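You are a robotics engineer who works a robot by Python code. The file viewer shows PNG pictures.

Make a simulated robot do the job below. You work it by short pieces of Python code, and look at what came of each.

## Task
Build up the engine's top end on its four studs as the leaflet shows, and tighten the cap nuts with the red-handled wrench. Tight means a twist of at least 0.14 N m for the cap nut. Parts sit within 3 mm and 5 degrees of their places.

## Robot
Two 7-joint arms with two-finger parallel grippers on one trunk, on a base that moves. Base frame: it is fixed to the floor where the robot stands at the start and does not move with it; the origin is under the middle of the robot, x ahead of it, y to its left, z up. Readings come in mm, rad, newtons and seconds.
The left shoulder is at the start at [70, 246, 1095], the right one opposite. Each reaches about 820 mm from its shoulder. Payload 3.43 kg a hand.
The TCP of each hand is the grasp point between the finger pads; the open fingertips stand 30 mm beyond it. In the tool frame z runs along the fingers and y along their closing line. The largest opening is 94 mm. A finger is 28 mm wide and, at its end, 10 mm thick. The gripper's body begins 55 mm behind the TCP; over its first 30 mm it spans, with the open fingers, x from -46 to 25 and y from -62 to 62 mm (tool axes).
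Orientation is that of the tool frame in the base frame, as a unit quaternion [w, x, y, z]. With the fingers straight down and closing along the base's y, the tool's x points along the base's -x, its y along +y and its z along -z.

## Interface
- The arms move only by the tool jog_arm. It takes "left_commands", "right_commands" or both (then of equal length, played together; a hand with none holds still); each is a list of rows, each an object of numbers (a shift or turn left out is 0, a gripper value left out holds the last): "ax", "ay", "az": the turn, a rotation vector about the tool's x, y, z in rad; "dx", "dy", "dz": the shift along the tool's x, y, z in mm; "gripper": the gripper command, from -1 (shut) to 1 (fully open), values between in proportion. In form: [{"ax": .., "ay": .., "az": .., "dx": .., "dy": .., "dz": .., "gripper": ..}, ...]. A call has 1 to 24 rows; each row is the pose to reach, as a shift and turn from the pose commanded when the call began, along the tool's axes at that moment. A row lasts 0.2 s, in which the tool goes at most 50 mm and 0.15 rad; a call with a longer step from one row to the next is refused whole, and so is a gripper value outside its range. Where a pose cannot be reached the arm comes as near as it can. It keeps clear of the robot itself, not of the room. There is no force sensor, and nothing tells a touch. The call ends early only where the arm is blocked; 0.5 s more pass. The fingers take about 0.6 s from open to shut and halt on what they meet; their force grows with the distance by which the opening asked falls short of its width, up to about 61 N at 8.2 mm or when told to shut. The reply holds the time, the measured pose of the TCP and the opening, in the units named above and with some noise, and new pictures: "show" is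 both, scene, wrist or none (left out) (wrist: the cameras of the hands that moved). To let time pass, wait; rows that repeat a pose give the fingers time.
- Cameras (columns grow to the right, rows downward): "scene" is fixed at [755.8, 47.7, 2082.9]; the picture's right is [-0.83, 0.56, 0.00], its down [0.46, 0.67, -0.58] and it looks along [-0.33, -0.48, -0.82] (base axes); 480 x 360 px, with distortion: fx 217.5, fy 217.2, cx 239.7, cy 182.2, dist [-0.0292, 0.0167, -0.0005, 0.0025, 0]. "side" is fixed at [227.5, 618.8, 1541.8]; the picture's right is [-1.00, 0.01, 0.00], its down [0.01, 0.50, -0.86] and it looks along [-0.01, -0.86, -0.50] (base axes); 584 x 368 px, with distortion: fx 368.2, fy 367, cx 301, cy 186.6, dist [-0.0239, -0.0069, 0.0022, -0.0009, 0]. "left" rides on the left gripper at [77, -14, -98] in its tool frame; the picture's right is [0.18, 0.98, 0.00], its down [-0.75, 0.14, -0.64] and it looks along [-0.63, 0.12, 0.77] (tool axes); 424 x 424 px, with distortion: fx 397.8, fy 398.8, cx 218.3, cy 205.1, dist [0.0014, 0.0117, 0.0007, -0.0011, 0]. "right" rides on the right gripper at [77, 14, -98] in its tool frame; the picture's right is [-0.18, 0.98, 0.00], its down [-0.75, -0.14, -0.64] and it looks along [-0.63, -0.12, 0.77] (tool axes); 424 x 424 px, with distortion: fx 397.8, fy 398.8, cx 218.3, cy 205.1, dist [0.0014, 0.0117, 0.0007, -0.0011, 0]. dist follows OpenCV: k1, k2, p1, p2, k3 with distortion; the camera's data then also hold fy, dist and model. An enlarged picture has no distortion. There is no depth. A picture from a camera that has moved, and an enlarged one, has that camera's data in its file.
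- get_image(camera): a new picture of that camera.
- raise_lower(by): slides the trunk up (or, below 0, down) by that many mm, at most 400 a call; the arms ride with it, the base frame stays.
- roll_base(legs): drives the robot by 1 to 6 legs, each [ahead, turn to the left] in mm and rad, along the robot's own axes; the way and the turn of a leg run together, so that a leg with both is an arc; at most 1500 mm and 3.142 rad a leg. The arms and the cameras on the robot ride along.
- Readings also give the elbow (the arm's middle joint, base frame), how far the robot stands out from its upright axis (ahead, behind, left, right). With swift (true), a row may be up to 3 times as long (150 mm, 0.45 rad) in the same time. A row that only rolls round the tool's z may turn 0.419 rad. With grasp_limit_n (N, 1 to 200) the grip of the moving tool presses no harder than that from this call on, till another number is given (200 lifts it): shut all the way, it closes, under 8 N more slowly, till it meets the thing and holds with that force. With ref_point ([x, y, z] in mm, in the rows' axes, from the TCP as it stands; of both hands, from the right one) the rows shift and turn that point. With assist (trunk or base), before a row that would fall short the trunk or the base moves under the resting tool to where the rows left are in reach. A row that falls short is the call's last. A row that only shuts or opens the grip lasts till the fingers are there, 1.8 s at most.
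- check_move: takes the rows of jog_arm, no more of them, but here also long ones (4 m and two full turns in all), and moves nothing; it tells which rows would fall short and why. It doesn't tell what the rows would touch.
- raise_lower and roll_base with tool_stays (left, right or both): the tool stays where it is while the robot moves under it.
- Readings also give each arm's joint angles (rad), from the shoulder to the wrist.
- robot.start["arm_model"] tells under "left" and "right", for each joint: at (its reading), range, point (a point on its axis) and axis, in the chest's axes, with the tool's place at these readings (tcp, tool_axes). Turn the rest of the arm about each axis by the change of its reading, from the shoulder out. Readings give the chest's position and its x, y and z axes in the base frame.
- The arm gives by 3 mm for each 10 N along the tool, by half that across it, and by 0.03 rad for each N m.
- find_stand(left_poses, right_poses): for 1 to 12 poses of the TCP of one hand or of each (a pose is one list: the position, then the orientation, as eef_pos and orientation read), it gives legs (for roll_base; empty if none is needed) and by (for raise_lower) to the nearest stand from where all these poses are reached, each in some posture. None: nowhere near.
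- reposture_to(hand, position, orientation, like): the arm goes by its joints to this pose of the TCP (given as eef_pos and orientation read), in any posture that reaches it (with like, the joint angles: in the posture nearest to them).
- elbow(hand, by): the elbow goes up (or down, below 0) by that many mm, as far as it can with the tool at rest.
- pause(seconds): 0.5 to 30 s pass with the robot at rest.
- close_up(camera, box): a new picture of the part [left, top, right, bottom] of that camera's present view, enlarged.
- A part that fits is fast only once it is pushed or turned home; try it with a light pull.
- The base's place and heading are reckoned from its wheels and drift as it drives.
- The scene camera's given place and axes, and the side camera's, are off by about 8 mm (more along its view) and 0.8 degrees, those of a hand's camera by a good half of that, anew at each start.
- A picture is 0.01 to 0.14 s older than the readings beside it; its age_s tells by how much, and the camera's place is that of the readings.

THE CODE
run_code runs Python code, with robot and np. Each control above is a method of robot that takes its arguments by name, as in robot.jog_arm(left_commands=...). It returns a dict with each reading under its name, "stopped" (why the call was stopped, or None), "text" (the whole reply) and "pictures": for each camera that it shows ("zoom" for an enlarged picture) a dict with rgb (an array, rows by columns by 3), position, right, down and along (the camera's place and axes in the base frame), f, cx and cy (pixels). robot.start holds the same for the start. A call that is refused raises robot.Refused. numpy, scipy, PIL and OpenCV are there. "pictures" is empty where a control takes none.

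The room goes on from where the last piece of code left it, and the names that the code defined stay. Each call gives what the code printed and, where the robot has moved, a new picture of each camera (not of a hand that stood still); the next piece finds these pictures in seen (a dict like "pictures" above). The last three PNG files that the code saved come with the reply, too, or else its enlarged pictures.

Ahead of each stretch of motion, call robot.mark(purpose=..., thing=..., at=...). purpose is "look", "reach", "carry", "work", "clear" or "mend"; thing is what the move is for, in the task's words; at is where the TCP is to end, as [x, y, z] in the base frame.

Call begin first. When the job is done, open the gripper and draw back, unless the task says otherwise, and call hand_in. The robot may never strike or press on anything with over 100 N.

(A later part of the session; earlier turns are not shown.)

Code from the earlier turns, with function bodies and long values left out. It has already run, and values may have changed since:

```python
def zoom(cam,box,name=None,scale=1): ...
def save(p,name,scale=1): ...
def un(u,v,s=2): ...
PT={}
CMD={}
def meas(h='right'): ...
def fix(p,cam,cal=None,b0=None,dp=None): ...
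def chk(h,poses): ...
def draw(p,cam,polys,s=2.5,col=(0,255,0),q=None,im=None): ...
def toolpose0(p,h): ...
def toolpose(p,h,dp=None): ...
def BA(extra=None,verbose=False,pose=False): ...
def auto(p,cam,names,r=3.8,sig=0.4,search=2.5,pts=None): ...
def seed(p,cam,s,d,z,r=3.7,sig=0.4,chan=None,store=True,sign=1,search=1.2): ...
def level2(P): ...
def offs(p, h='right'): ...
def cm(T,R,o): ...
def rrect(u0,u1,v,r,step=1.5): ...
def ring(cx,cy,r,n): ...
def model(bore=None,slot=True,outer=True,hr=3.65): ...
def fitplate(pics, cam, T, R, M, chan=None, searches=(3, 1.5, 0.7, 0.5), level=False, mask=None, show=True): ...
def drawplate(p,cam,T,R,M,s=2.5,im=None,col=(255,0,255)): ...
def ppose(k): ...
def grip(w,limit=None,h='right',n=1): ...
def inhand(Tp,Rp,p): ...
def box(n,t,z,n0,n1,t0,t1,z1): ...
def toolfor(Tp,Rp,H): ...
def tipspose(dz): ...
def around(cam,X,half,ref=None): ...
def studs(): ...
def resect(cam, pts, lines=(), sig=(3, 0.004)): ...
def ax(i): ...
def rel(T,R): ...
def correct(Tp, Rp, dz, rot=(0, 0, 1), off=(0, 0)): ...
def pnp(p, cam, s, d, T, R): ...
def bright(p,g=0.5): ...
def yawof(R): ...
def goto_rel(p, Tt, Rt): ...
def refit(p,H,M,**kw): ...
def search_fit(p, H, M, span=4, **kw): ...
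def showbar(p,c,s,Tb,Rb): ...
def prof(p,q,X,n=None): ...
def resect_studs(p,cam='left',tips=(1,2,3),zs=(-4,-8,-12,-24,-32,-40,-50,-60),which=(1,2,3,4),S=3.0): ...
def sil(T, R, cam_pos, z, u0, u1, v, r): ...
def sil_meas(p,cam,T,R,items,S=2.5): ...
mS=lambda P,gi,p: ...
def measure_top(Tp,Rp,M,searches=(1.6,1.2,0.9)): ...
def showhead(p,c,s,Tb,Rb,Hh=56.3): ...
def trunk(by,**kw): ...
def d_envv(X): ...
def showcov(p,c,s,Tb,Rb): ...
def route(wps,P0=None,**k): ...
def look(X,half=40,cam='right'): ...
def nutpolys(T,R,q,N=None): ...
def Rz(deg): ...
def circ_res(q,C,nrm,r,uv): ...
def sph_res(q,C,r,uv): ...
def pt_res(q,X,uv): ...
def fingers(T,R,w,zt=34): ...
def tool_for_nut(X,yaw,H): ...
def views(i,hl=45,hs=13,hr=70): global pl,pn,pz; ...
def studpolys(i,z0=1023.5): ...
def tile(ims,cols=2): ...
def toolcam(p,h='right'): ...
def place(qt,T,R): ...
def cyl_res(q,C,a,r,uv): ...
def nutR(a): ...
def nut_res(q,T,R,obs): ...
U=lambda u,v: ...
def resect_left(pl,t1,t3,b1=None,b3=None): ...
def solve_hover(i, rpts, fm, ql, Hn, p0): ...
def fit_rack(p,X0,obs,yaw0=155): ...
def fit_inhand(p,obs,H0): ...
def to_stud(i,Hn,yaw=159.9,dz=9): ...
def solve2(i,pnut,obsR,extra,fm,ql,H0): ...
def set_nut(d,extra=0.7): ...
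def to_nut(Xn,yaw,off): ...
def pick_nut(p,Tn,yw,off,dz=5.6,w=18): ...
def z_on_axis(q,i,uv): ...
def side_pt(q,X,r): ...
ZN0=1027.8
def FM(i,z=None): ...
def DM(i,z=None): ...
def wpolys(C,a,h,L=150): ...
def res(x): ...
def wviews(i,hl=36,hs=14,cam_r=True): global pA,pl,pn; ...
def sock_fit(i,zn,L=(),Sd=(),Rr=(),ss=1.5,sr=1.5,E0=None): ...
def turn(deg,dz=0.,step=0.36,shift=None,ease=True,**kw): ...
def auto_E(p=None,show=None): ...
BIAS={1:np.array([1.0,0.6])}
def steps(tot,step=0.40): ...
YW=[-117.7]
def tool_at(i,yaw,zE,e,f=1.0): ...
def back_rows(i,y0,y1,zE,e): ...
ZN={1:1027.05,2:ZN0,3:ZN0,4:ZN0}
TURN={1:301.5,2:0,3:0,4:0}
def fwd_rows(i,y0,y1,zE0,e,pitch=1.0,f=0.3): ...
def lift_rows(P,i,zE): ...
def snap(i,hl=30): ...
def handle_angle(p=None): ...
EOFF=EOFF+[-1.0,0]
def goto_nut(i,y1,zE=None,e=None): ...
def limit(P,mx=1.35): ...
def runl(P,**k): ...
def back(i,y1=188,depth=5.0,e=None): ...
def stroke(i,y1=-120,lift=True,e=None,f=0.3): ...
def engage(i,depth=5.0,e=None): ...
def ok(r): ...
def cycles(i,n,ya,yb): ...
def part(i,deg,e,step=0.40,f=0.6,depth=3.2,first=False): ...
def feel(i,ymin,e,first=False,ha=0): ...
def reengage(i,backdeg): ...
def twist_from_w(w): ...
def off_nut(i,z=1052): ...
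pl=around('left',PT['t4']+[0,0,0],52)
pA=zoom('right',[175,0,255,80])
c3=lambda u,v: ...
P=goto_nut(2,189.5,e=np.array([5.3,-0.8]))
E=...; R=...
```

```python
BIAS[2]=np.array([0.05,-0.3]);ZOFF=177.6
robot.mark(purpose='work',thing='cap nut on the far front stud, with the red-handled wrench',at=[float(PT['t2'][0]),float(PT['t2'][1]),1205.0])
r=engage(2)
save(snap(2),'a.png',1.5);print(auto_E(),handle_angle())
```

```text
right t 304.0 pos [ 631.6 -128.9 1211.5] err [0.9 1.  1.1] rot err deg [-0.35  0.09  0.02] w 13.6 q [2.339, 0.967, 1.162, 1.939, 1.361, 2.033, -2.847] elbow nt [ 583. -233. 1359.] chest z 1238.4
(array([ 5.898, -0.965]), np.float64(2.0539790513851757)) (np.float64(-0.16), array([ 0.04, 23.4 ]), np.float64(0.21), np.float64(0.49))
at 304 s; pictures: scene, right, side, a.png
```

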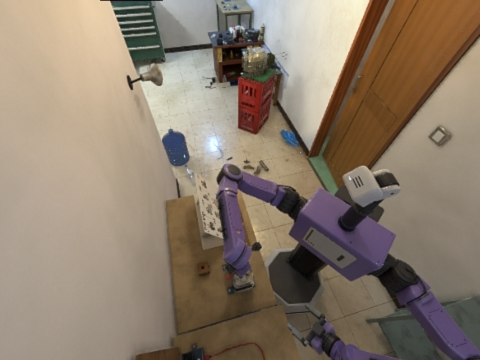

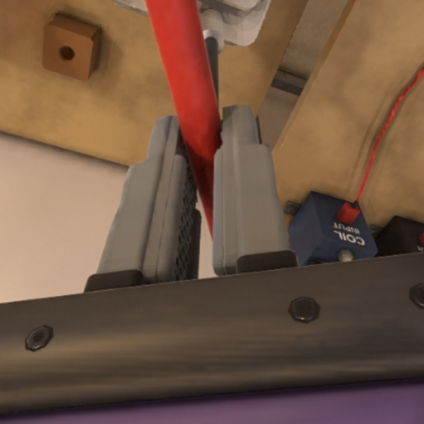

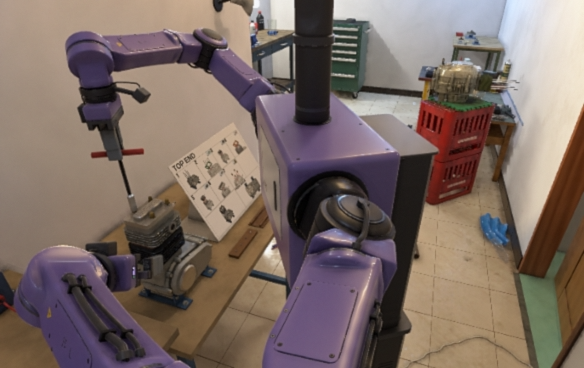

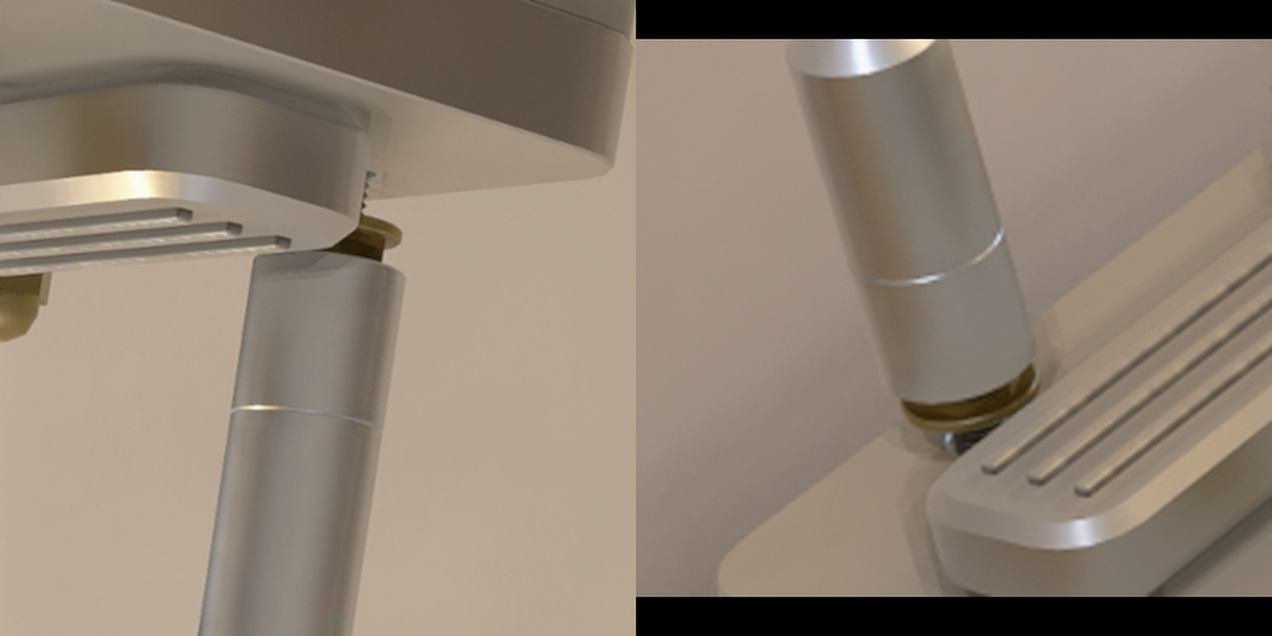

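```python
r=stroke(2,-130,f=0.2);s1=snap(2);ok(r);print(auto_E())
r=back(2,178);s2=snap(2);ok(r);print(auto_E())
save(tile([s1,s2],1),'a.png',1.3)
```

```text
right t 308.1 pos [ 626.9 -130.7 1217.8] err [ 1.2 -0.   0.5] rot err deg [-0.05  0.1  -0.02] w 13.6 q [2.023, 1.016, 1.548, 1.948, 1.1, 2.288, 2.594] elbow nt [ 598. -229. 1314.] chest z 1238.0
turned 311.5 zn 1026.93 e [ 5.9 -1. ]
(array([ 2.419, -1.533]), np.float64(2.3804232346611807))
right t 312.1 pos [ 627.7 -128.2 1210.3] err [0.2 2.1 0.8] rot err deg [-0.23 -0.23 -0.29] w 13.6 q [2.327, 0.977, 1.176, 1.957, 1.353, 2.035, -2.63] elbow nt [ 584. -235. 1359.] chest z 1240.6
(array([ 3.484, -1.533]), np.float64(1.8572670707714143))
at 312 s; pictures: scene, right, side, a.png
```

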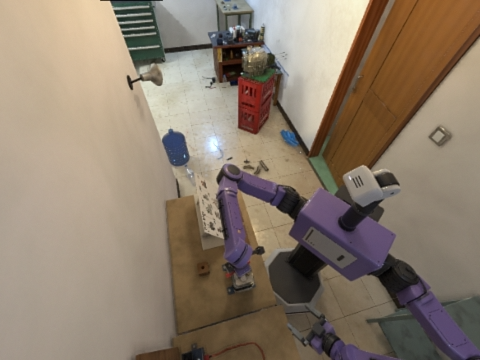

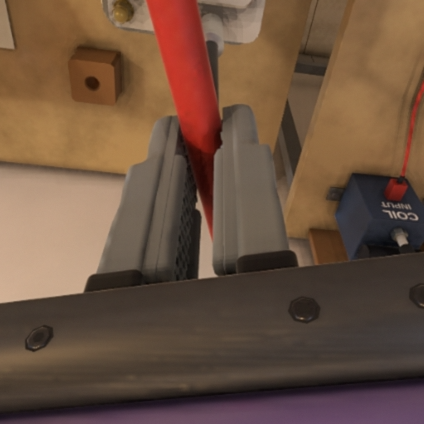

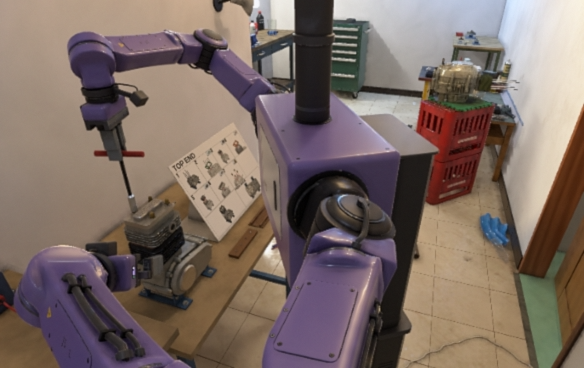

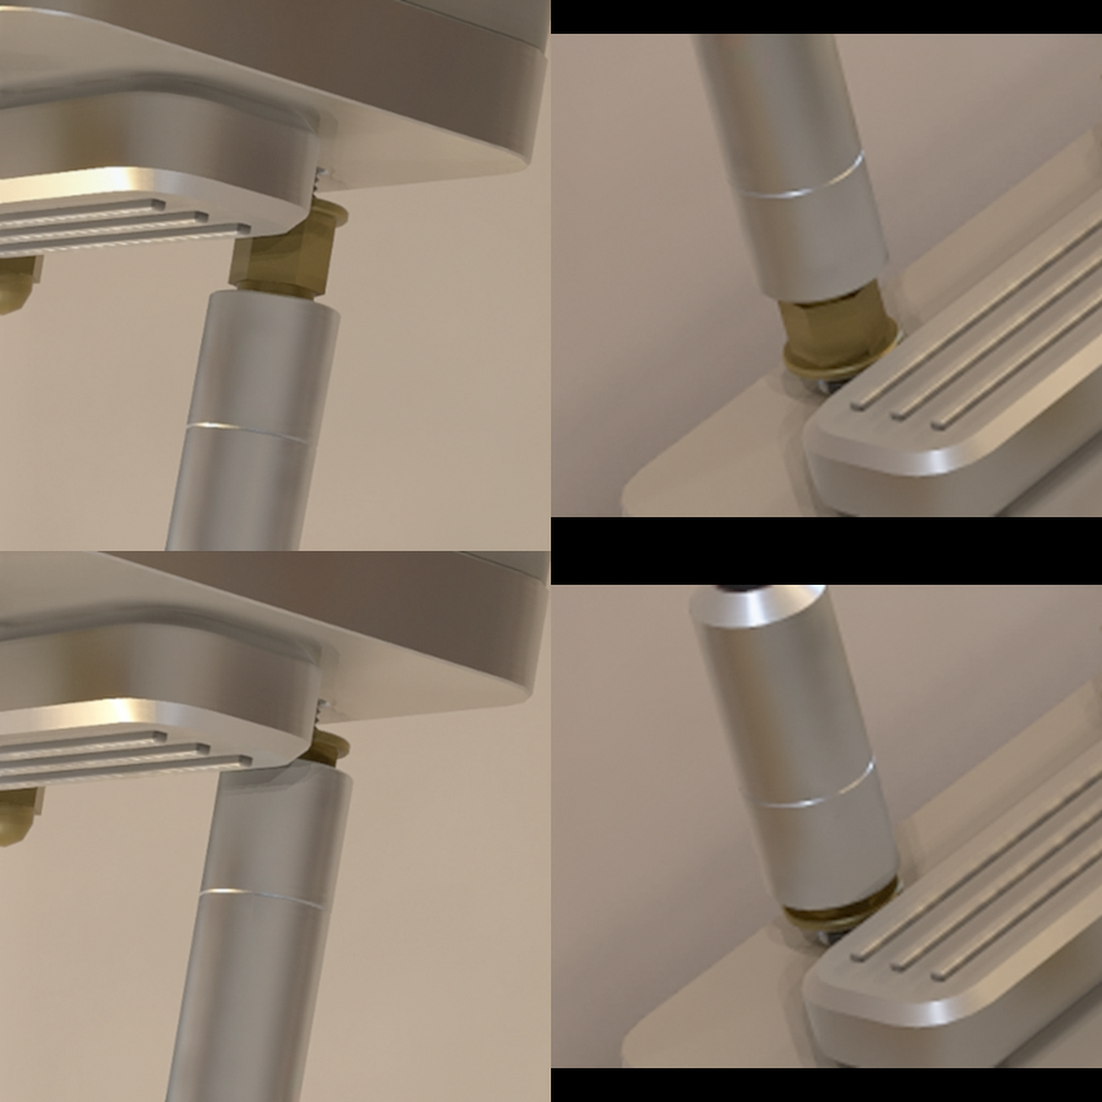

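```python
BIAS[2]=np.array([0.6,-0.2])
cycles(2,4,178,-130);print(auto_E(),handle_angle())
pl=around('left',PT['t2']+[0,0,0],30);save(bright(pl,0.7),'b.png',2)
```

```text
right t 315.9 pos [ 625.9 -130.1 1214.7] err [ 1.1  0.6 -1.8] rot err deg [-0.15  0.05 -0.13] w 13.6 q [2.026, 1.012, 1.545, 1.948, 1.107, 2.281, 2.606] elbow nt [ 602. -230. 1316.] chest z 1237.9
turned 611.5 zn 1026.1 e [ 3.5 -1.5]
right t 320.1 pos [ 629.  -129.8 1207. ] err [ 1.1  0.5 -1.2] rot err deg [ 0.11 -0.12 -0.18] w 13.6 q [2.344, 0.981, 1.154, 1.96, 1.368, 2.014, -2.628] elbow nt [ 580. -237. 1360.] chest z 1239.1
right t 323.9 pos [ 626.7 -129.4 1216.9] err [1.6 0.9 1.2] rot err deg [ 0.1   0.05 -0.02] w 13.6 q [2.037, 1.012, 1.529, 1.948, 1.117, 2.267, 2.606] elbow nt [ 601. -231. 1319.] chest z 1239.1
turned 911.5 zn 1025.27 e [ 4.9 -1.8]
right t 327.8 pos [ 628.1 -127.7 1207.6] err [-0.   2.4  0.2] rot err deg [ 0.    0.   -0.29] w 13.6 q [2.33, 0.977, 1.169, 1.957, 1.363, 2.021, -2.627] elbow nt [ 583. -234. 1357.] chest z 1239.1
right t 332.3 pos [ 624.8 -129.7 1214.7] err [ 0.3  0.5 -0.1] rot err deg [-0.1   0.46  0.08] w 13.6 q [2.023, 1.014, 1.539, 1.951, 1.112, 2.276, 2.604] elbow nt [ 599. -228. 1316.] chest z 1239.5
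turned 1211.5 zn 1024.43 e [ 3.9 -3.5]
right t 336.5 pos [ 627.1 -127.3 1207.4] err [-0.1  1.6  0.9] rot err deg [-0.23  0.12 -0.29] w 13.6 q [2.34, 0.97, 1.159, 1.955, 1.37, 2.021, -2.625] elbow nt [ 582. -236. 1359.] chest z 1238.7
right t 340.5 pos [ 625.2 -129.2 1212.3] err [ 0.9  1.4 -1.7] rot err deg [ 0.05  0.15 -0.18] w 13.6 q [2.037, 1.018, 1.527, 1.955, 1.121, 2.264, 2.613] elbow nt [ 602. -229. 1317.] chest z 1239.0
turned 1511.5 zn 1023.6 e [ 2.7 -3.2]
right t 345.2 pos [ 628.5 -129.8 1206. ] err [ 0.8 -0.6  0.3] rot err deg [-0.22  0.35  0.05] w 13.6 q [2.337, 0.97, 1.152, 1.951, 1.372, 2.018, -2.635] elbow nt [ 583. -237. 1358.] chest z 1240.5
(array([ 3.2  , -2.456]), np.float64(1.6619786228501978)) (np.float64(0.01), array([-0.04, 25.24]), np.float64(0.45), np.float64(0.45))
at 345 s; pictures: scene, right, side, a.png, b.png
```

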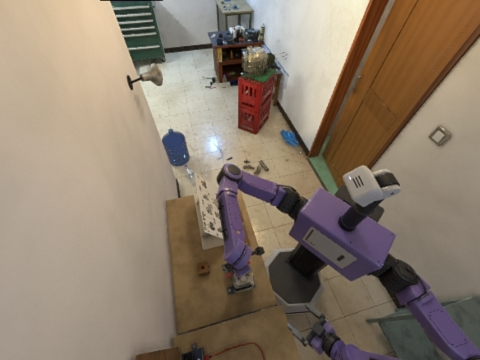

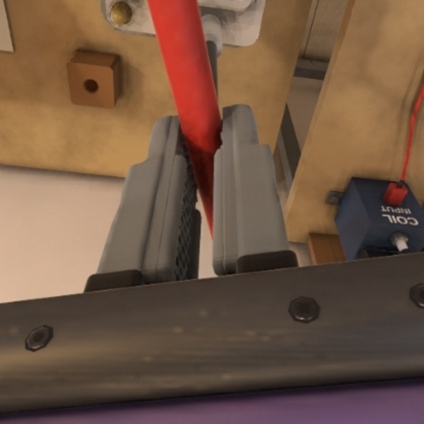

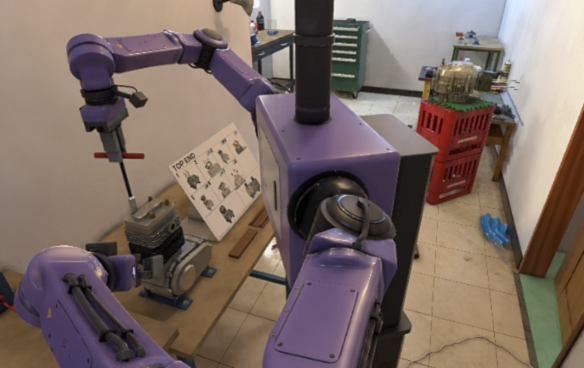

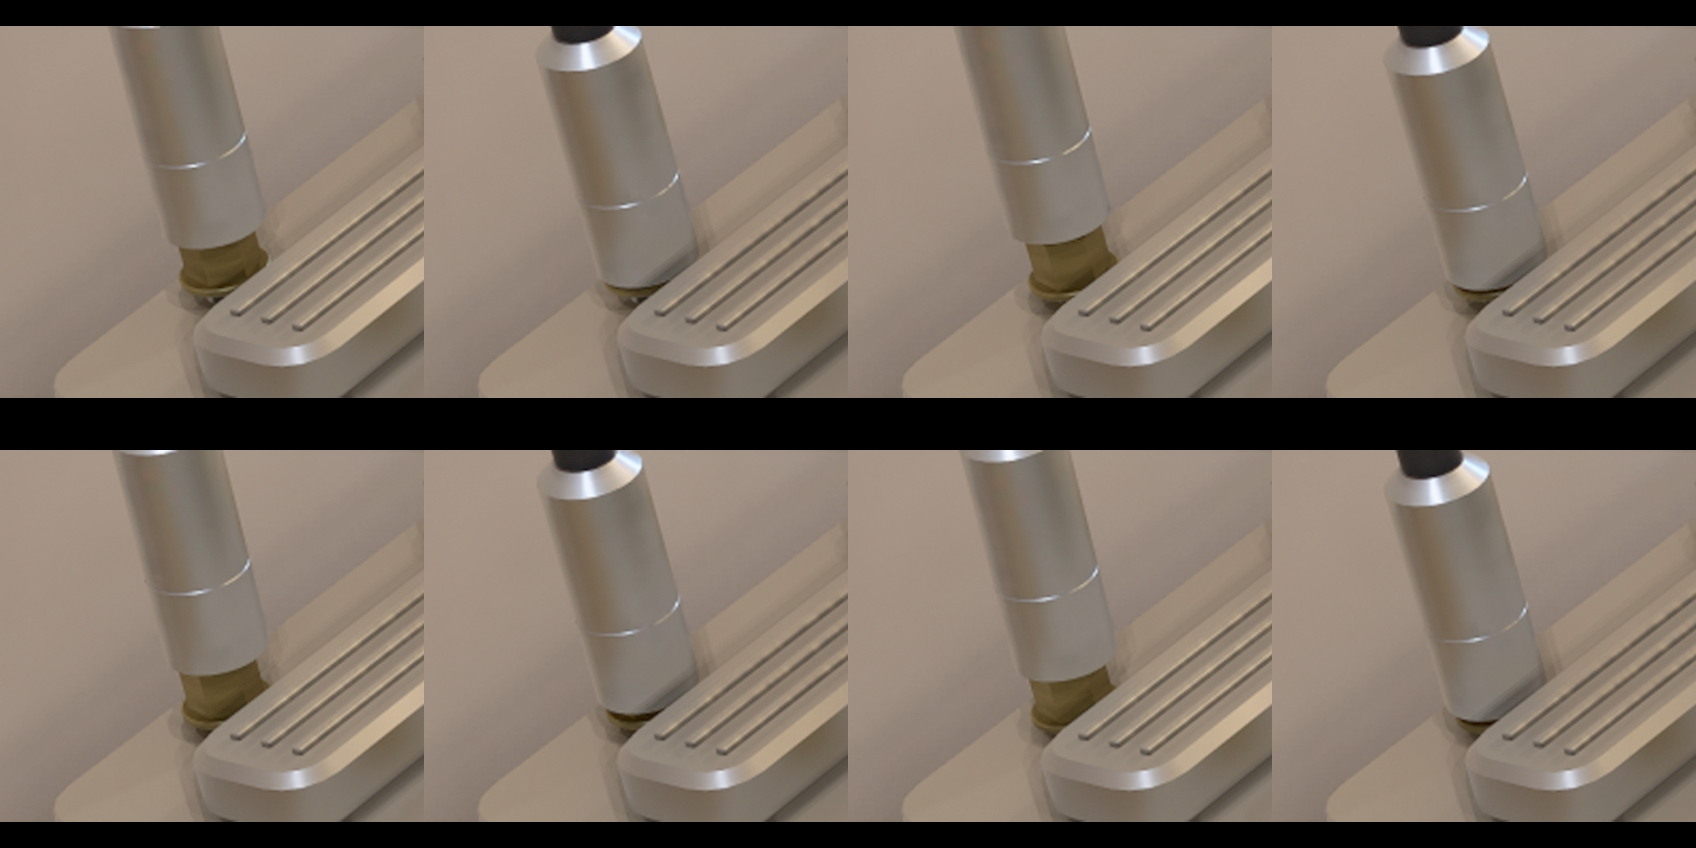

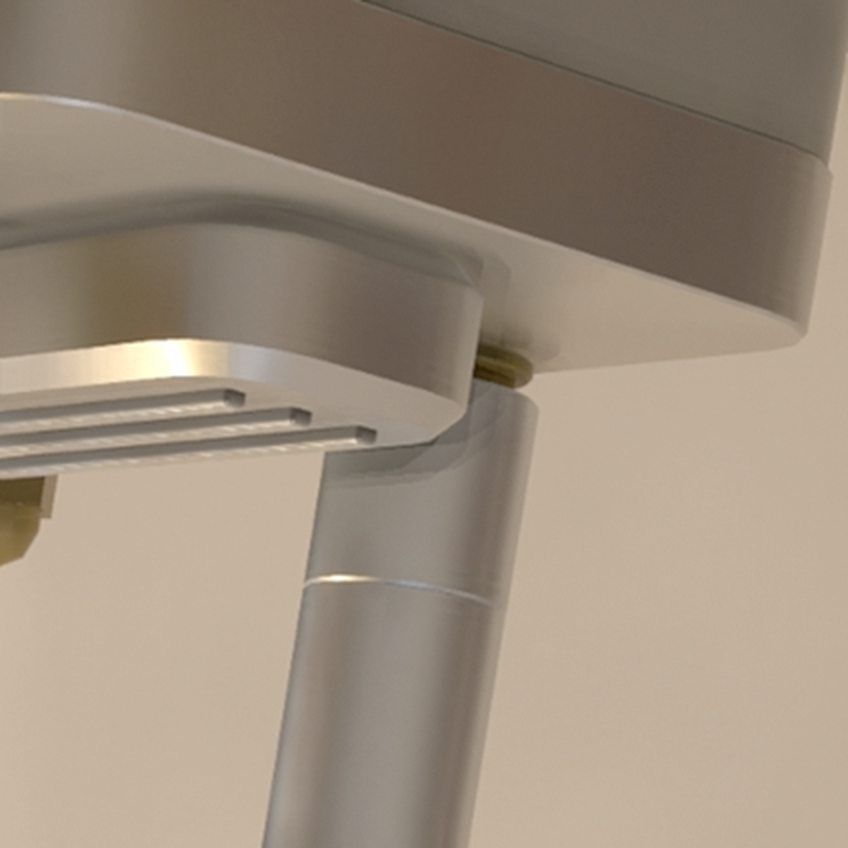

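```python
pr=robot.get_image(camera='right')['pictures']['right'];T,R=toolpose(pr,'right');print(T,CMD['right'][0],ZN[2])
pn=around('side',T+R@[0,0,25],22);save(draw(bright(pn,0.7),'side',wpolys(T+R@[0,0,22.3],-R[:,2],R[:,0],155)+fingers(T,R,15,33.3),2),'b.png')
resect('left',[(pl,DM(4,ZN[4]),*un(-10,520),3.0)],[(pl,*ax(2),*un(400,592),0.7)],sig=(2.5,0.002))
pl=around('left',PT['t4']+[0,0,8],60);save(bright(pl,0.7),'a.png',3)
```

```text
[ 628.062 -129.14  1206.921] [ 627.676 -129.248 1205.701] 1023.6013888888891
resect left [-0.4   1.06 -2.07] [ 0.03  0.01 -0.02] res [-1.6 -0.3 -0.2]
at 345 s; pictures: b.png, a.png
```

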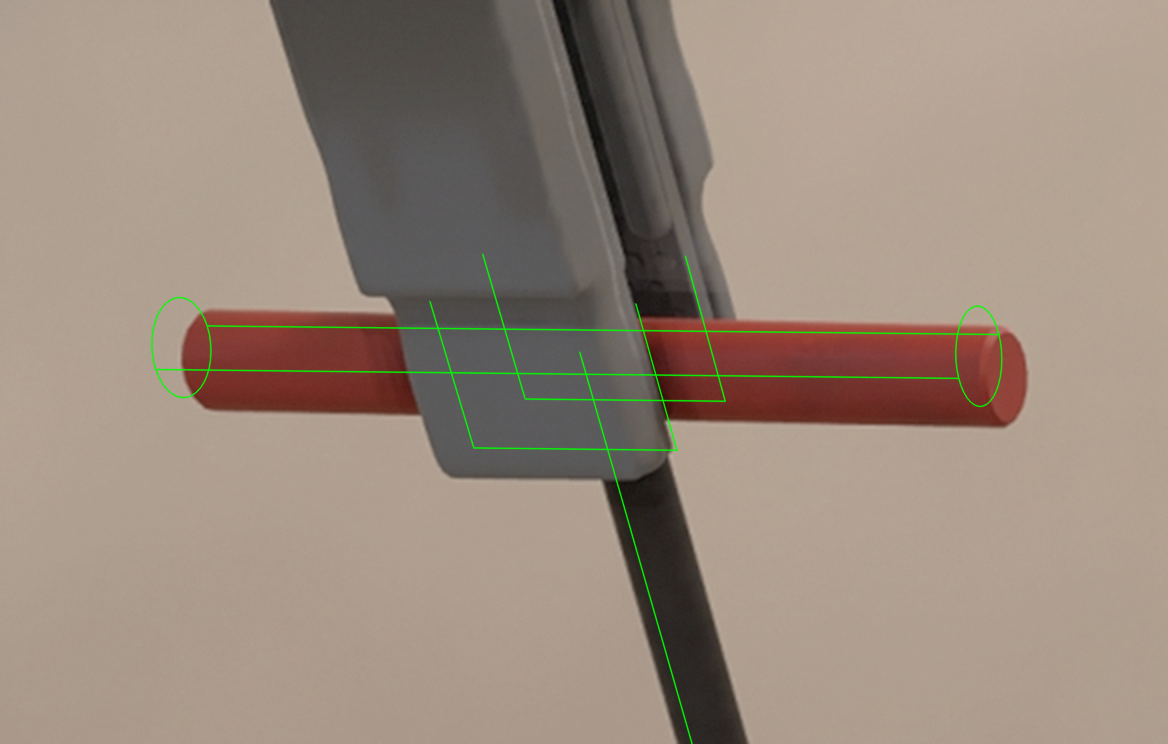

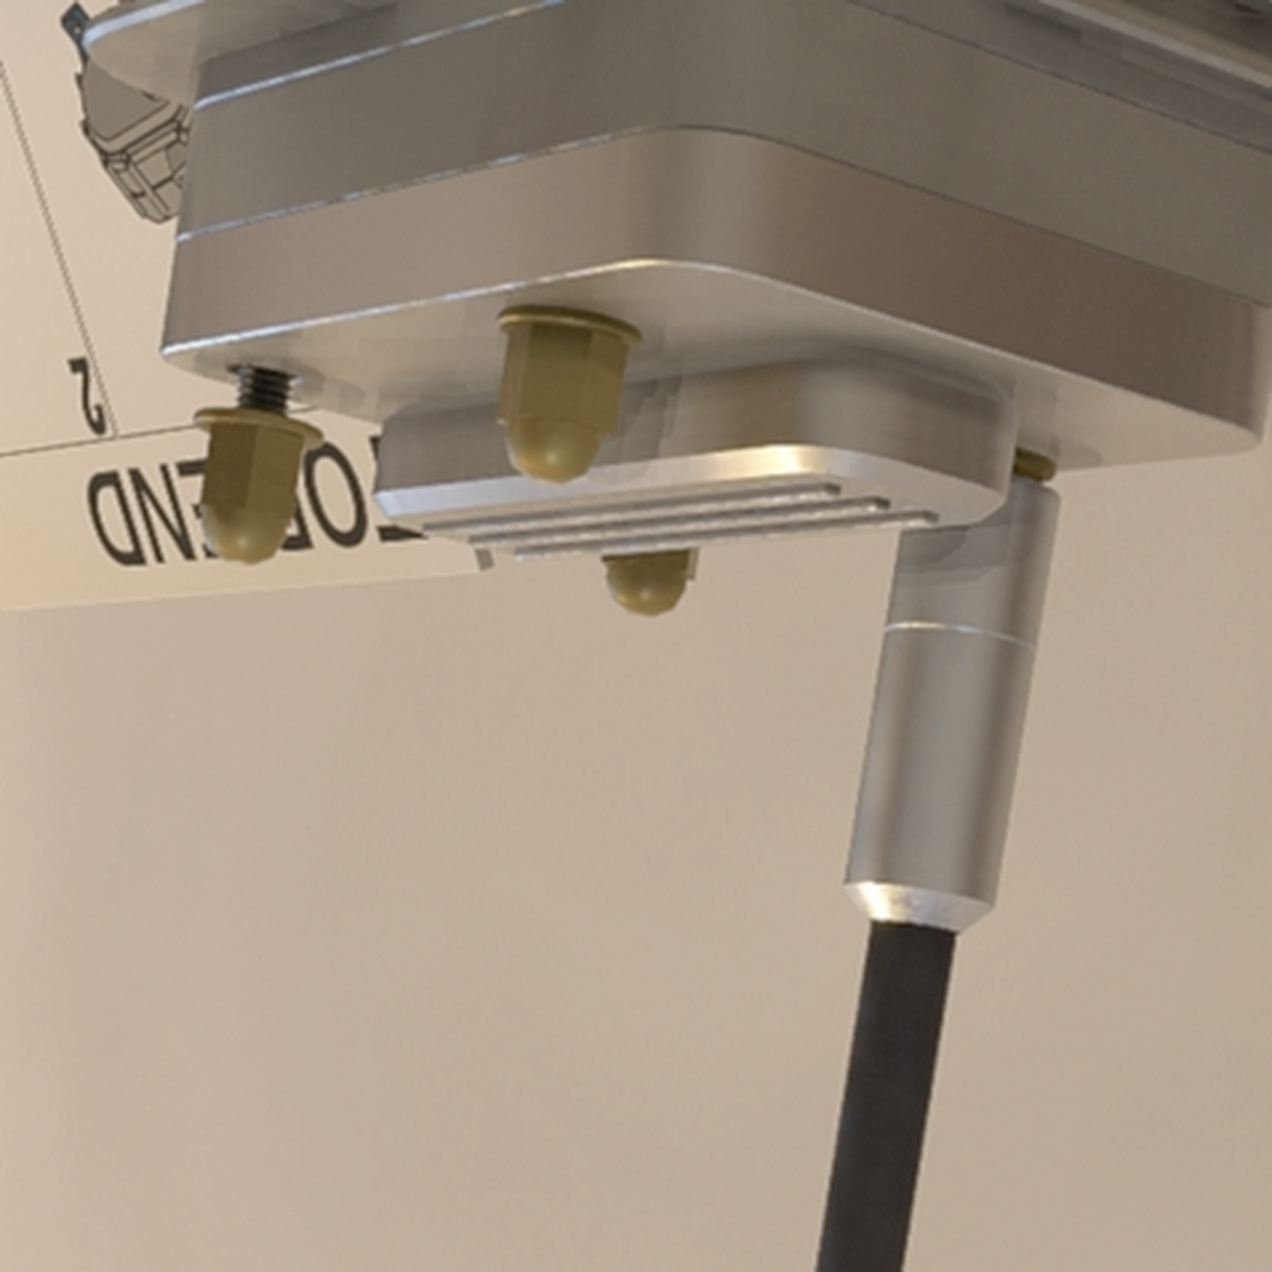

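```python
resect('left',[(pl,FM(3),*un(257.5,426,3),0.5),(pl,FM(1,ZN[1]),*un(570,327,3),0.5),(pl,DM(4,ZN[4]),*un(647,575,3),0.5)],[],sig=(2.5,0.002));ql=fix(pl,'left')
zs_,_=z_on_axis(ql,2,un(919.5,895,3));print('socket end',zs_-41.8,'ZOFF',CMD['right'][0][2]-(zs_-41.8))
print('flange',z_on_axis(ql,2,un(1055,470,3)))
ZOFF=float(CMD['right'][0][2]-(zs_-41.8))
print(robot.start['text'][:1500] if 'text' in robot.start else '')
```

```text
resect left [-0.63  0.8  -1.92] [-0.02 -0.   -0.03] res [ 0.   0.2  0.2 -0.5 -0.3  0.3]
socket end 1026.5096421672486 ZOFF 179.19174672164058
flange (np.float64(1024.1598181087577), np.float64(6.688984837066155))
t: 0.0
left_eef_pos: [421.6, -49.2, 1169.0]
left_orientation: [0.0, 0.0, 1.0, 0.001]
left_width: 94.1
left_joint angles: [2.688, -0.03, 0.956, 1.326, 0.232, -1.843, 1.511]
left_elbow: [214.4, 212.9, 1346.1]
right_eef_pos: [205.2, -210.2, 1207.3]
right_orientation: [0.0, 0.0, 1.0, 0.0]
right_width: 93.9
right_joint angles: [2.754, 1.126, 1.538, 2.224, 1.574, 2.651, -2.896]
right_elbow: [127.6, -499.0, 1233.5]
trunk travel left (down, up): [-675.0, 165.0]
robot x, y, heading: [-3.5, 1.8, -0.003]
stands out: [476.0, 272.0, 312.0, 559.0]
chest position: [-0.1, -0.3, 1094.6]
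chest axes: [[1.0, 0.0, -0.0001], [0.0, 1.0, 0.0002], [0.0001, -0.0002, 1.0]]
at 345 s; pictures: none, as the robot has not moved
```

```python
HX=np.array([3.2,0.])
def e_eff(f=0.3):
    e=auto_E()[0];return HX+f*(e-HX),e
def stroke(i,y1=-120,lift=True,f=0.3,glim=40):
    ee,e=e_eff(f);y0=YW[0]
    path=fwd_rows(i,y0,y1,ZN[i]+4.0,ee,f=1.0);dn=(y0-y1-8);zn=ZN[i]-dn/360
    if lift: path+=lift_rows(path[-1],i,zn+9.6+3.4)
    r=runl(path,grasp_limit_n=glim);YW[0]=y1+(3 if lift else 0);ZN[i]=zn;TURN[i]+=dn;print('turned',TURN[i],'zn',round(zn,2),'e',e.round(1));return r
r=stroke(2,-130);s1=snap(2);ok(r);print(auto_E(),handle_angle())
r=back(2,118,depth=3.6);s2=snap(2);ok(r);print(auto_E(),handle_angle())
save(tile([s1,s2],1),'a.png',1.3)
```

```text
right t 349.4 pos [ 625.8 -128.  1214.9] err [-0.2  0.9 -0.1] rot err deg [-0.15  0.31 -0.02] w 12.8 q [2.065, 1.0, 1.501, 1.937, 1.134, 2.262, 2.608] elbow nt [ 601. -226. 1320.] chest z 1237.4
turned 1811.5 zn 1022.77 e [ 3.3 -2.5]
(array([ 5.259, -2.243]), np.float64(2.27273165774493)) (np.float64(-0.23), array([ 0.  , 25.16]), np.float64(0.64), np.float64(0.52))
right t 352.8 pos [ 628.8 -134.8 1205.6] err [-0.2  0.6  0. ] rot err deg [ 0.06  0.1  -0.36] w 12.8 q [2.323, 0.995, 1.171, 1.957, 1.346, 2.035, -1.599] elbow nt [ 585. -240. 1354.] chest z 1239.2
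(array([ 6.04, -0.61]), np.float64(2.4311737284334156)) (np.float64(-0.05), array([ 0.  , 24.86]), np.float64(0.28), np.float64(0.5))
at 353 s; pictures: scene, right, side, a.png
```

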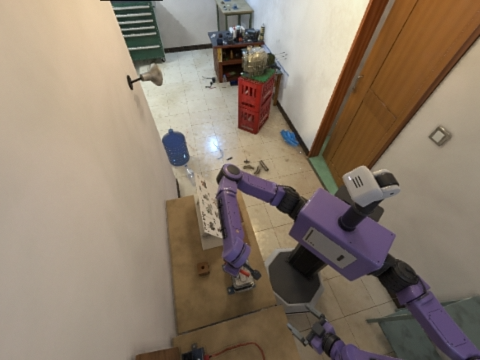

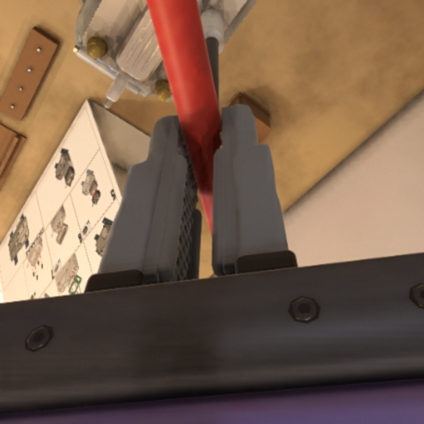

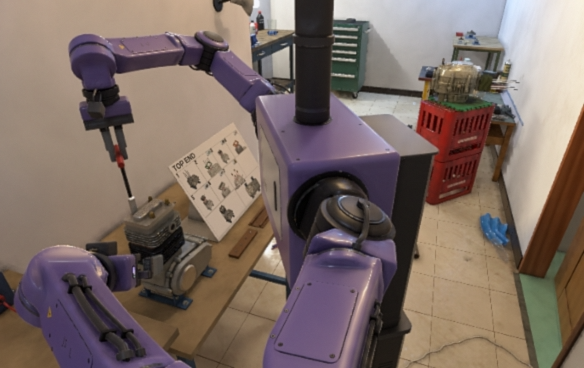

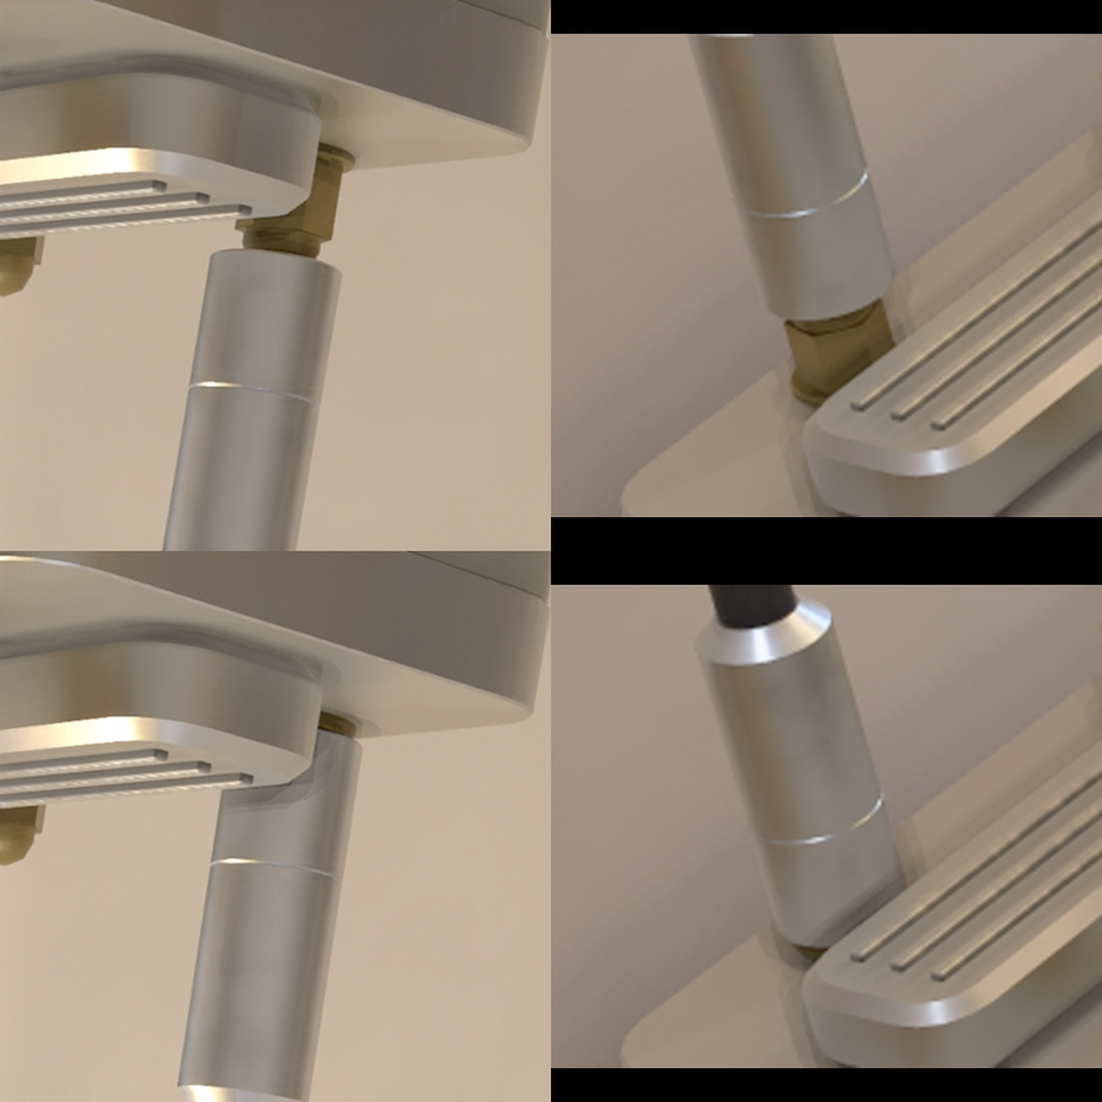

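```python
EOFF=EOFF+[-1.7,0];BIAS[2]=np.array([-1.1,-0.2])
def part(i,deg,e,step=0.40,f=1.0,depth=3.3,first=False,glim=20):
    y0=YW[0];tot=np.radians(deg)
    a=np.degrees(steps(tot,step)) if tot>1.0 else np.linspace(0,deg,int(np.ceil(tot/0.14))+1)[1:]
    T0=CMD['right'][0];d0=T0-tool_at(i,y0,ZN[i]+depth,e,f)[0];P=[]
    for k,x in enumerate(a):
        T,R=tool_at(i,y0-x,ZN[i]+depth-x/360,e,f);P.append((T+d0*max(0,1-(k+1)/min(3,len(a))),R))
    r=runl(P,grasp_limit_n=glim);YW[0]=y0-deg;dn=deg-(8 if first else 0);ZN[i]-=dn/360;TURN[i]+=dn
    T,R=meas();H_=handle_angle();ha=H_[0];print('   turned',TURN[i],'yaw cmd',YW[0],'lag deg',round((yawof(R)-YW[0]+180)%360-180,2),'w',r['right_width'],'handle',ha,H_[1]);return r,ha
def feel(i,ymin,e,ha=0):
    while YW[0]>ymin+5:
        d=min(16 if ha<-0.65 else 24 if ha<-0.45 else 32,YW[0]-ymin)
        r,ha=part(i,d,e)
        if r['right_width']>14.0 or r['stopped'] or ha<-1.6: return True
    return False
e=auto_E()[0];print(e)
r,ha=part(2,56,e,first=True)
tight=r['right_width']>14.0 or feel(2,-135,e,ha=ha);print(tight)
save(snap(2),'a.png',1.3)
```

```text
[ 4.34 -0.61]
right t 354.6 pos [ 625.6 -135.9 1204.5] err [ 0.9  0.  -0.6] rot err deg [-0.04 -0.16  0.26] w 13.3 q [2.262, 1.016, 1.246, 1.977, 1.295, 2.079, -0.627] elbow nt [ 586. -242. 1346.] chest z 1239.5
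   turned 1859.5 yaw cmd 62 lag deg 0.26 w 13.3 handle -0.08 [-0.04 25.37]
right t 356.0 pos [ 623.8 -133.4 1205.2] err [1.  1.1 0.2] rot err deg [-0.25  0.05  0.13] w 13.3 q [2.241, 1.018, 1.272, 1.981, 1.279, 2.094, -0.066] elbow nt [ 587. -241. 1341.] chest z 1239.5
   turned 1891.5 yaw cmd 30 lag deg 0.13 w 13.3 handle -0.23 [ 0.03 25.08]
right t 357.2 pos [ 622.3 -131.9 1204.8] err [ 0.4  0.4 -0.1] rot err deg [-0.11  0.12  0.4 ] w 13.3 q [2.185, 1.021, 1.337, 1.979, 1.243, 2.133, 0.48] elbow nt [ 591. -237. 1337.] chest z 1238.7
   turned 1923.5 yaw cmd -2 lag deg 0.4 w 13.3 handle -0.44 [ 0.12 24.61]
right t 358.5 pos [ 624.1 -129.3 1204.6] err [ 1.8  0.6 -0.3] rot err deg [-0.11  0.03  0.54] w 13.3 q [2.154, 1.014, 1.372, 1.976, 1.223, 2.145, 1.038] elbow nt [ 595. -233. 1330.] chest z 1238.8
   turned 1955.5 yaw cmd -34 lag deg 0.54 w 13.3 handle -0.59 [ 0.15 24.96]
right t 359.6 pos [ 623.9 -128.5 1204.1] err [ 0.5 -0.  -0.7] rot err deg [-0.37 -0.19  1.03] w 13.3 q [2.133, 1.009, 1.395, 1.972, 1.206, 2.161, 1.449] elbow nt [ 597. -229. 1328.] chest z 1238.7
   turned 1979.5 yaw cmd -58 lag deg 1.03 w 13.3 handle -0.67 [ 0.16 24.85]
right t 360.7 pos [ 625.7 -128.2 1205.1] err [ 1.3 -0.4  0.4] rot err deg [ 0.02 -0.16  0.67] w 13.4 q [2.114, 1.014, 1.415, 1.972, 1.194, 2.166, 1.728] elbow nt [ 601. -236. 1327.] chest z 1238.8
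   turned 1995.5 yaw cmd -74 lag deg 0.67 w 13.4 handle -0.83 [ 0.19 24.56]
right t 361.6 pos [ 626.7 -127.3 1205.2] err [1.1 0.2 0.5] rot err deg [-0.24 -0.08  0.49] w 13.4 q [2.096, 1.009, 1.431, 1.963, 1.18, 2.18, 2.0] elbow nt [ 598. -232. 1325.] chest z 1238.8
   turned 2011.5 yaw cmd -90 lag deg 0.49 w 13.4 handle -0.84 [ 0.13 24.63]
right t 362.5 pos [ 627.  -126.8 1205.3] err [0.2 0.7 0.6] rot err deg [-0.05 -0.32  0.73] w 13.5 q [2.079, 1.012, 1.452, 1.963, 1.166, 2.189, 2.274] elbow nt [ 602. -228. 1321.] chest z 1238.8
   turned 2027.5 yaw cmd -106 lag deg 0.73 w 13.5 handle -1.19 [ 0.06 25.21]
right t 363.4 pos [ 629.3 -127.6 1204. ] err [ 1.3  0.2 -0.6] rot err deg [0.   0.   0.82] w 13.5 q [2.061, 1.011, 1.471, 1.957, 1.152, 2.204, 2.538] elbow nt [ 599. -229. 1322.] chest z 1238.8
   turned 2043.5 yaw cmd -122 lag deg 0.82 w 13.5 handle -1.35 [ 0.02 25.09]
right t 364.6 pos [ 628.5 -128.4 1204.7] err [-0.4 -0.1  0.1] rot err deg [-0.04  0.11  1.16] w 16.7 q [2.007, 1.012, 1.524, 1.955, 1.114, 2.234, 2.747] elbow nt [ 602. -230. 1312.] chest z 1240.5
   turned 2056.5 yaw cmd -135 lag deg 1.16 w 16.7 handle -7.63 [ 0.07 25.49]
True
at 365 s; pictures: scene, right, side, a.png
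```

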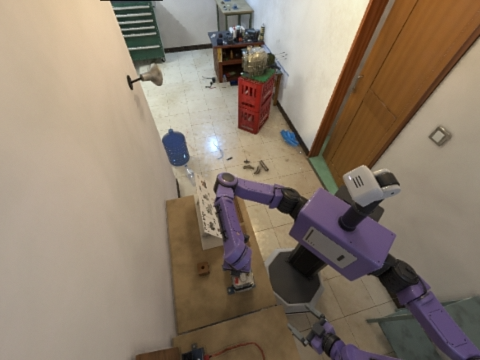

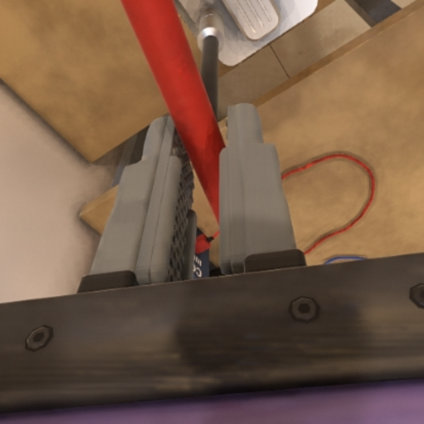

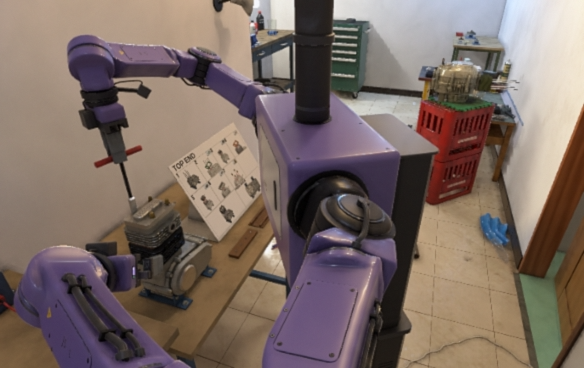

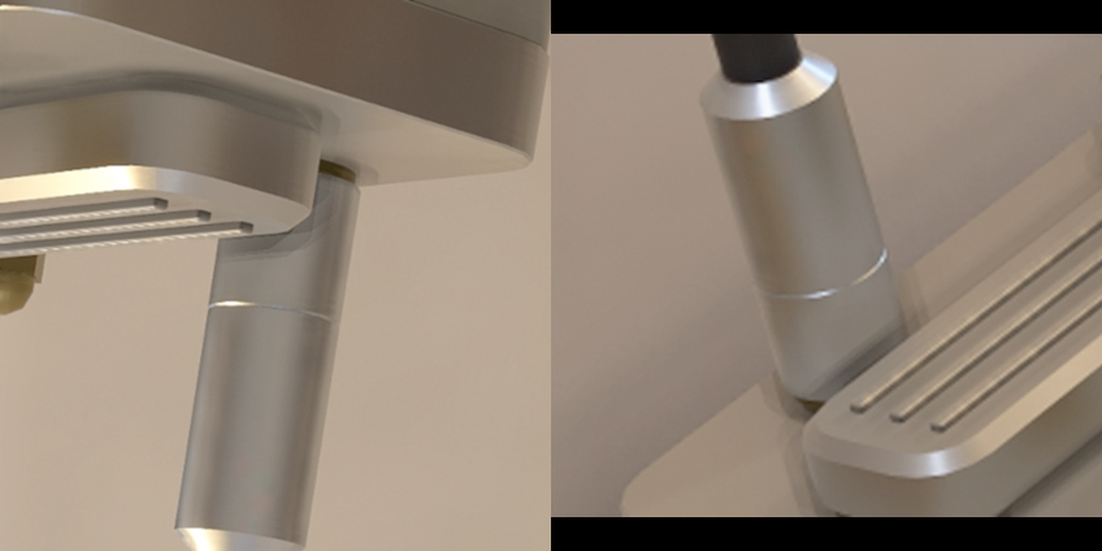

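```python
robot.mark(purpose='carry',thing='red-handled wrench to the near rear cap nut',at=[float(PT['t3'][0]),float(PT['t3'][1]),1223.0])
r=off_nut(2)
pA=zoom('right',[175,0,255,80]);print(auto_E(pA,'c.png'),handle_angle())
pl=around('left',PT['t4']+[0,0,8],60);save(bright(pl,0.7),'a.png',3)
pr=robot.get_image(camera='right')['pictures']['right'];T,R=toolpose(pr,'right')
pn=around('side',T+R@[0,0,25],22);save(draw(bright(pn,0.7),'side',wpolys(T+R@[0,0,22.3],-R[:,2],R[:,0],155)+fingers(T,R,15,33.3),1.5),'b.png')
```

```text
twist 7.699999999999999 aligned yaw -118.7
right t 366.1 pos [ 629.6 -126.8 1232.9] err [0.7 1.5 1.7] rot err deg [-0.11  0.2  -0.15] w 13.5 q [2.094, 0.981, 1.497, 1.901, 1.136, 2.292, 2.487] elbow nt [ 599. -222. 1331.] chest z 1240.4
(array([6.895, 0.242]), np.float64(2.297918767799469)) (np.float64(-0.09), array([ 0.01, 25.29]), np.float64(0.4), np.float64(0.46))
at 366 s; pictures: scene, right, side, c.png, a.png, b.png
```

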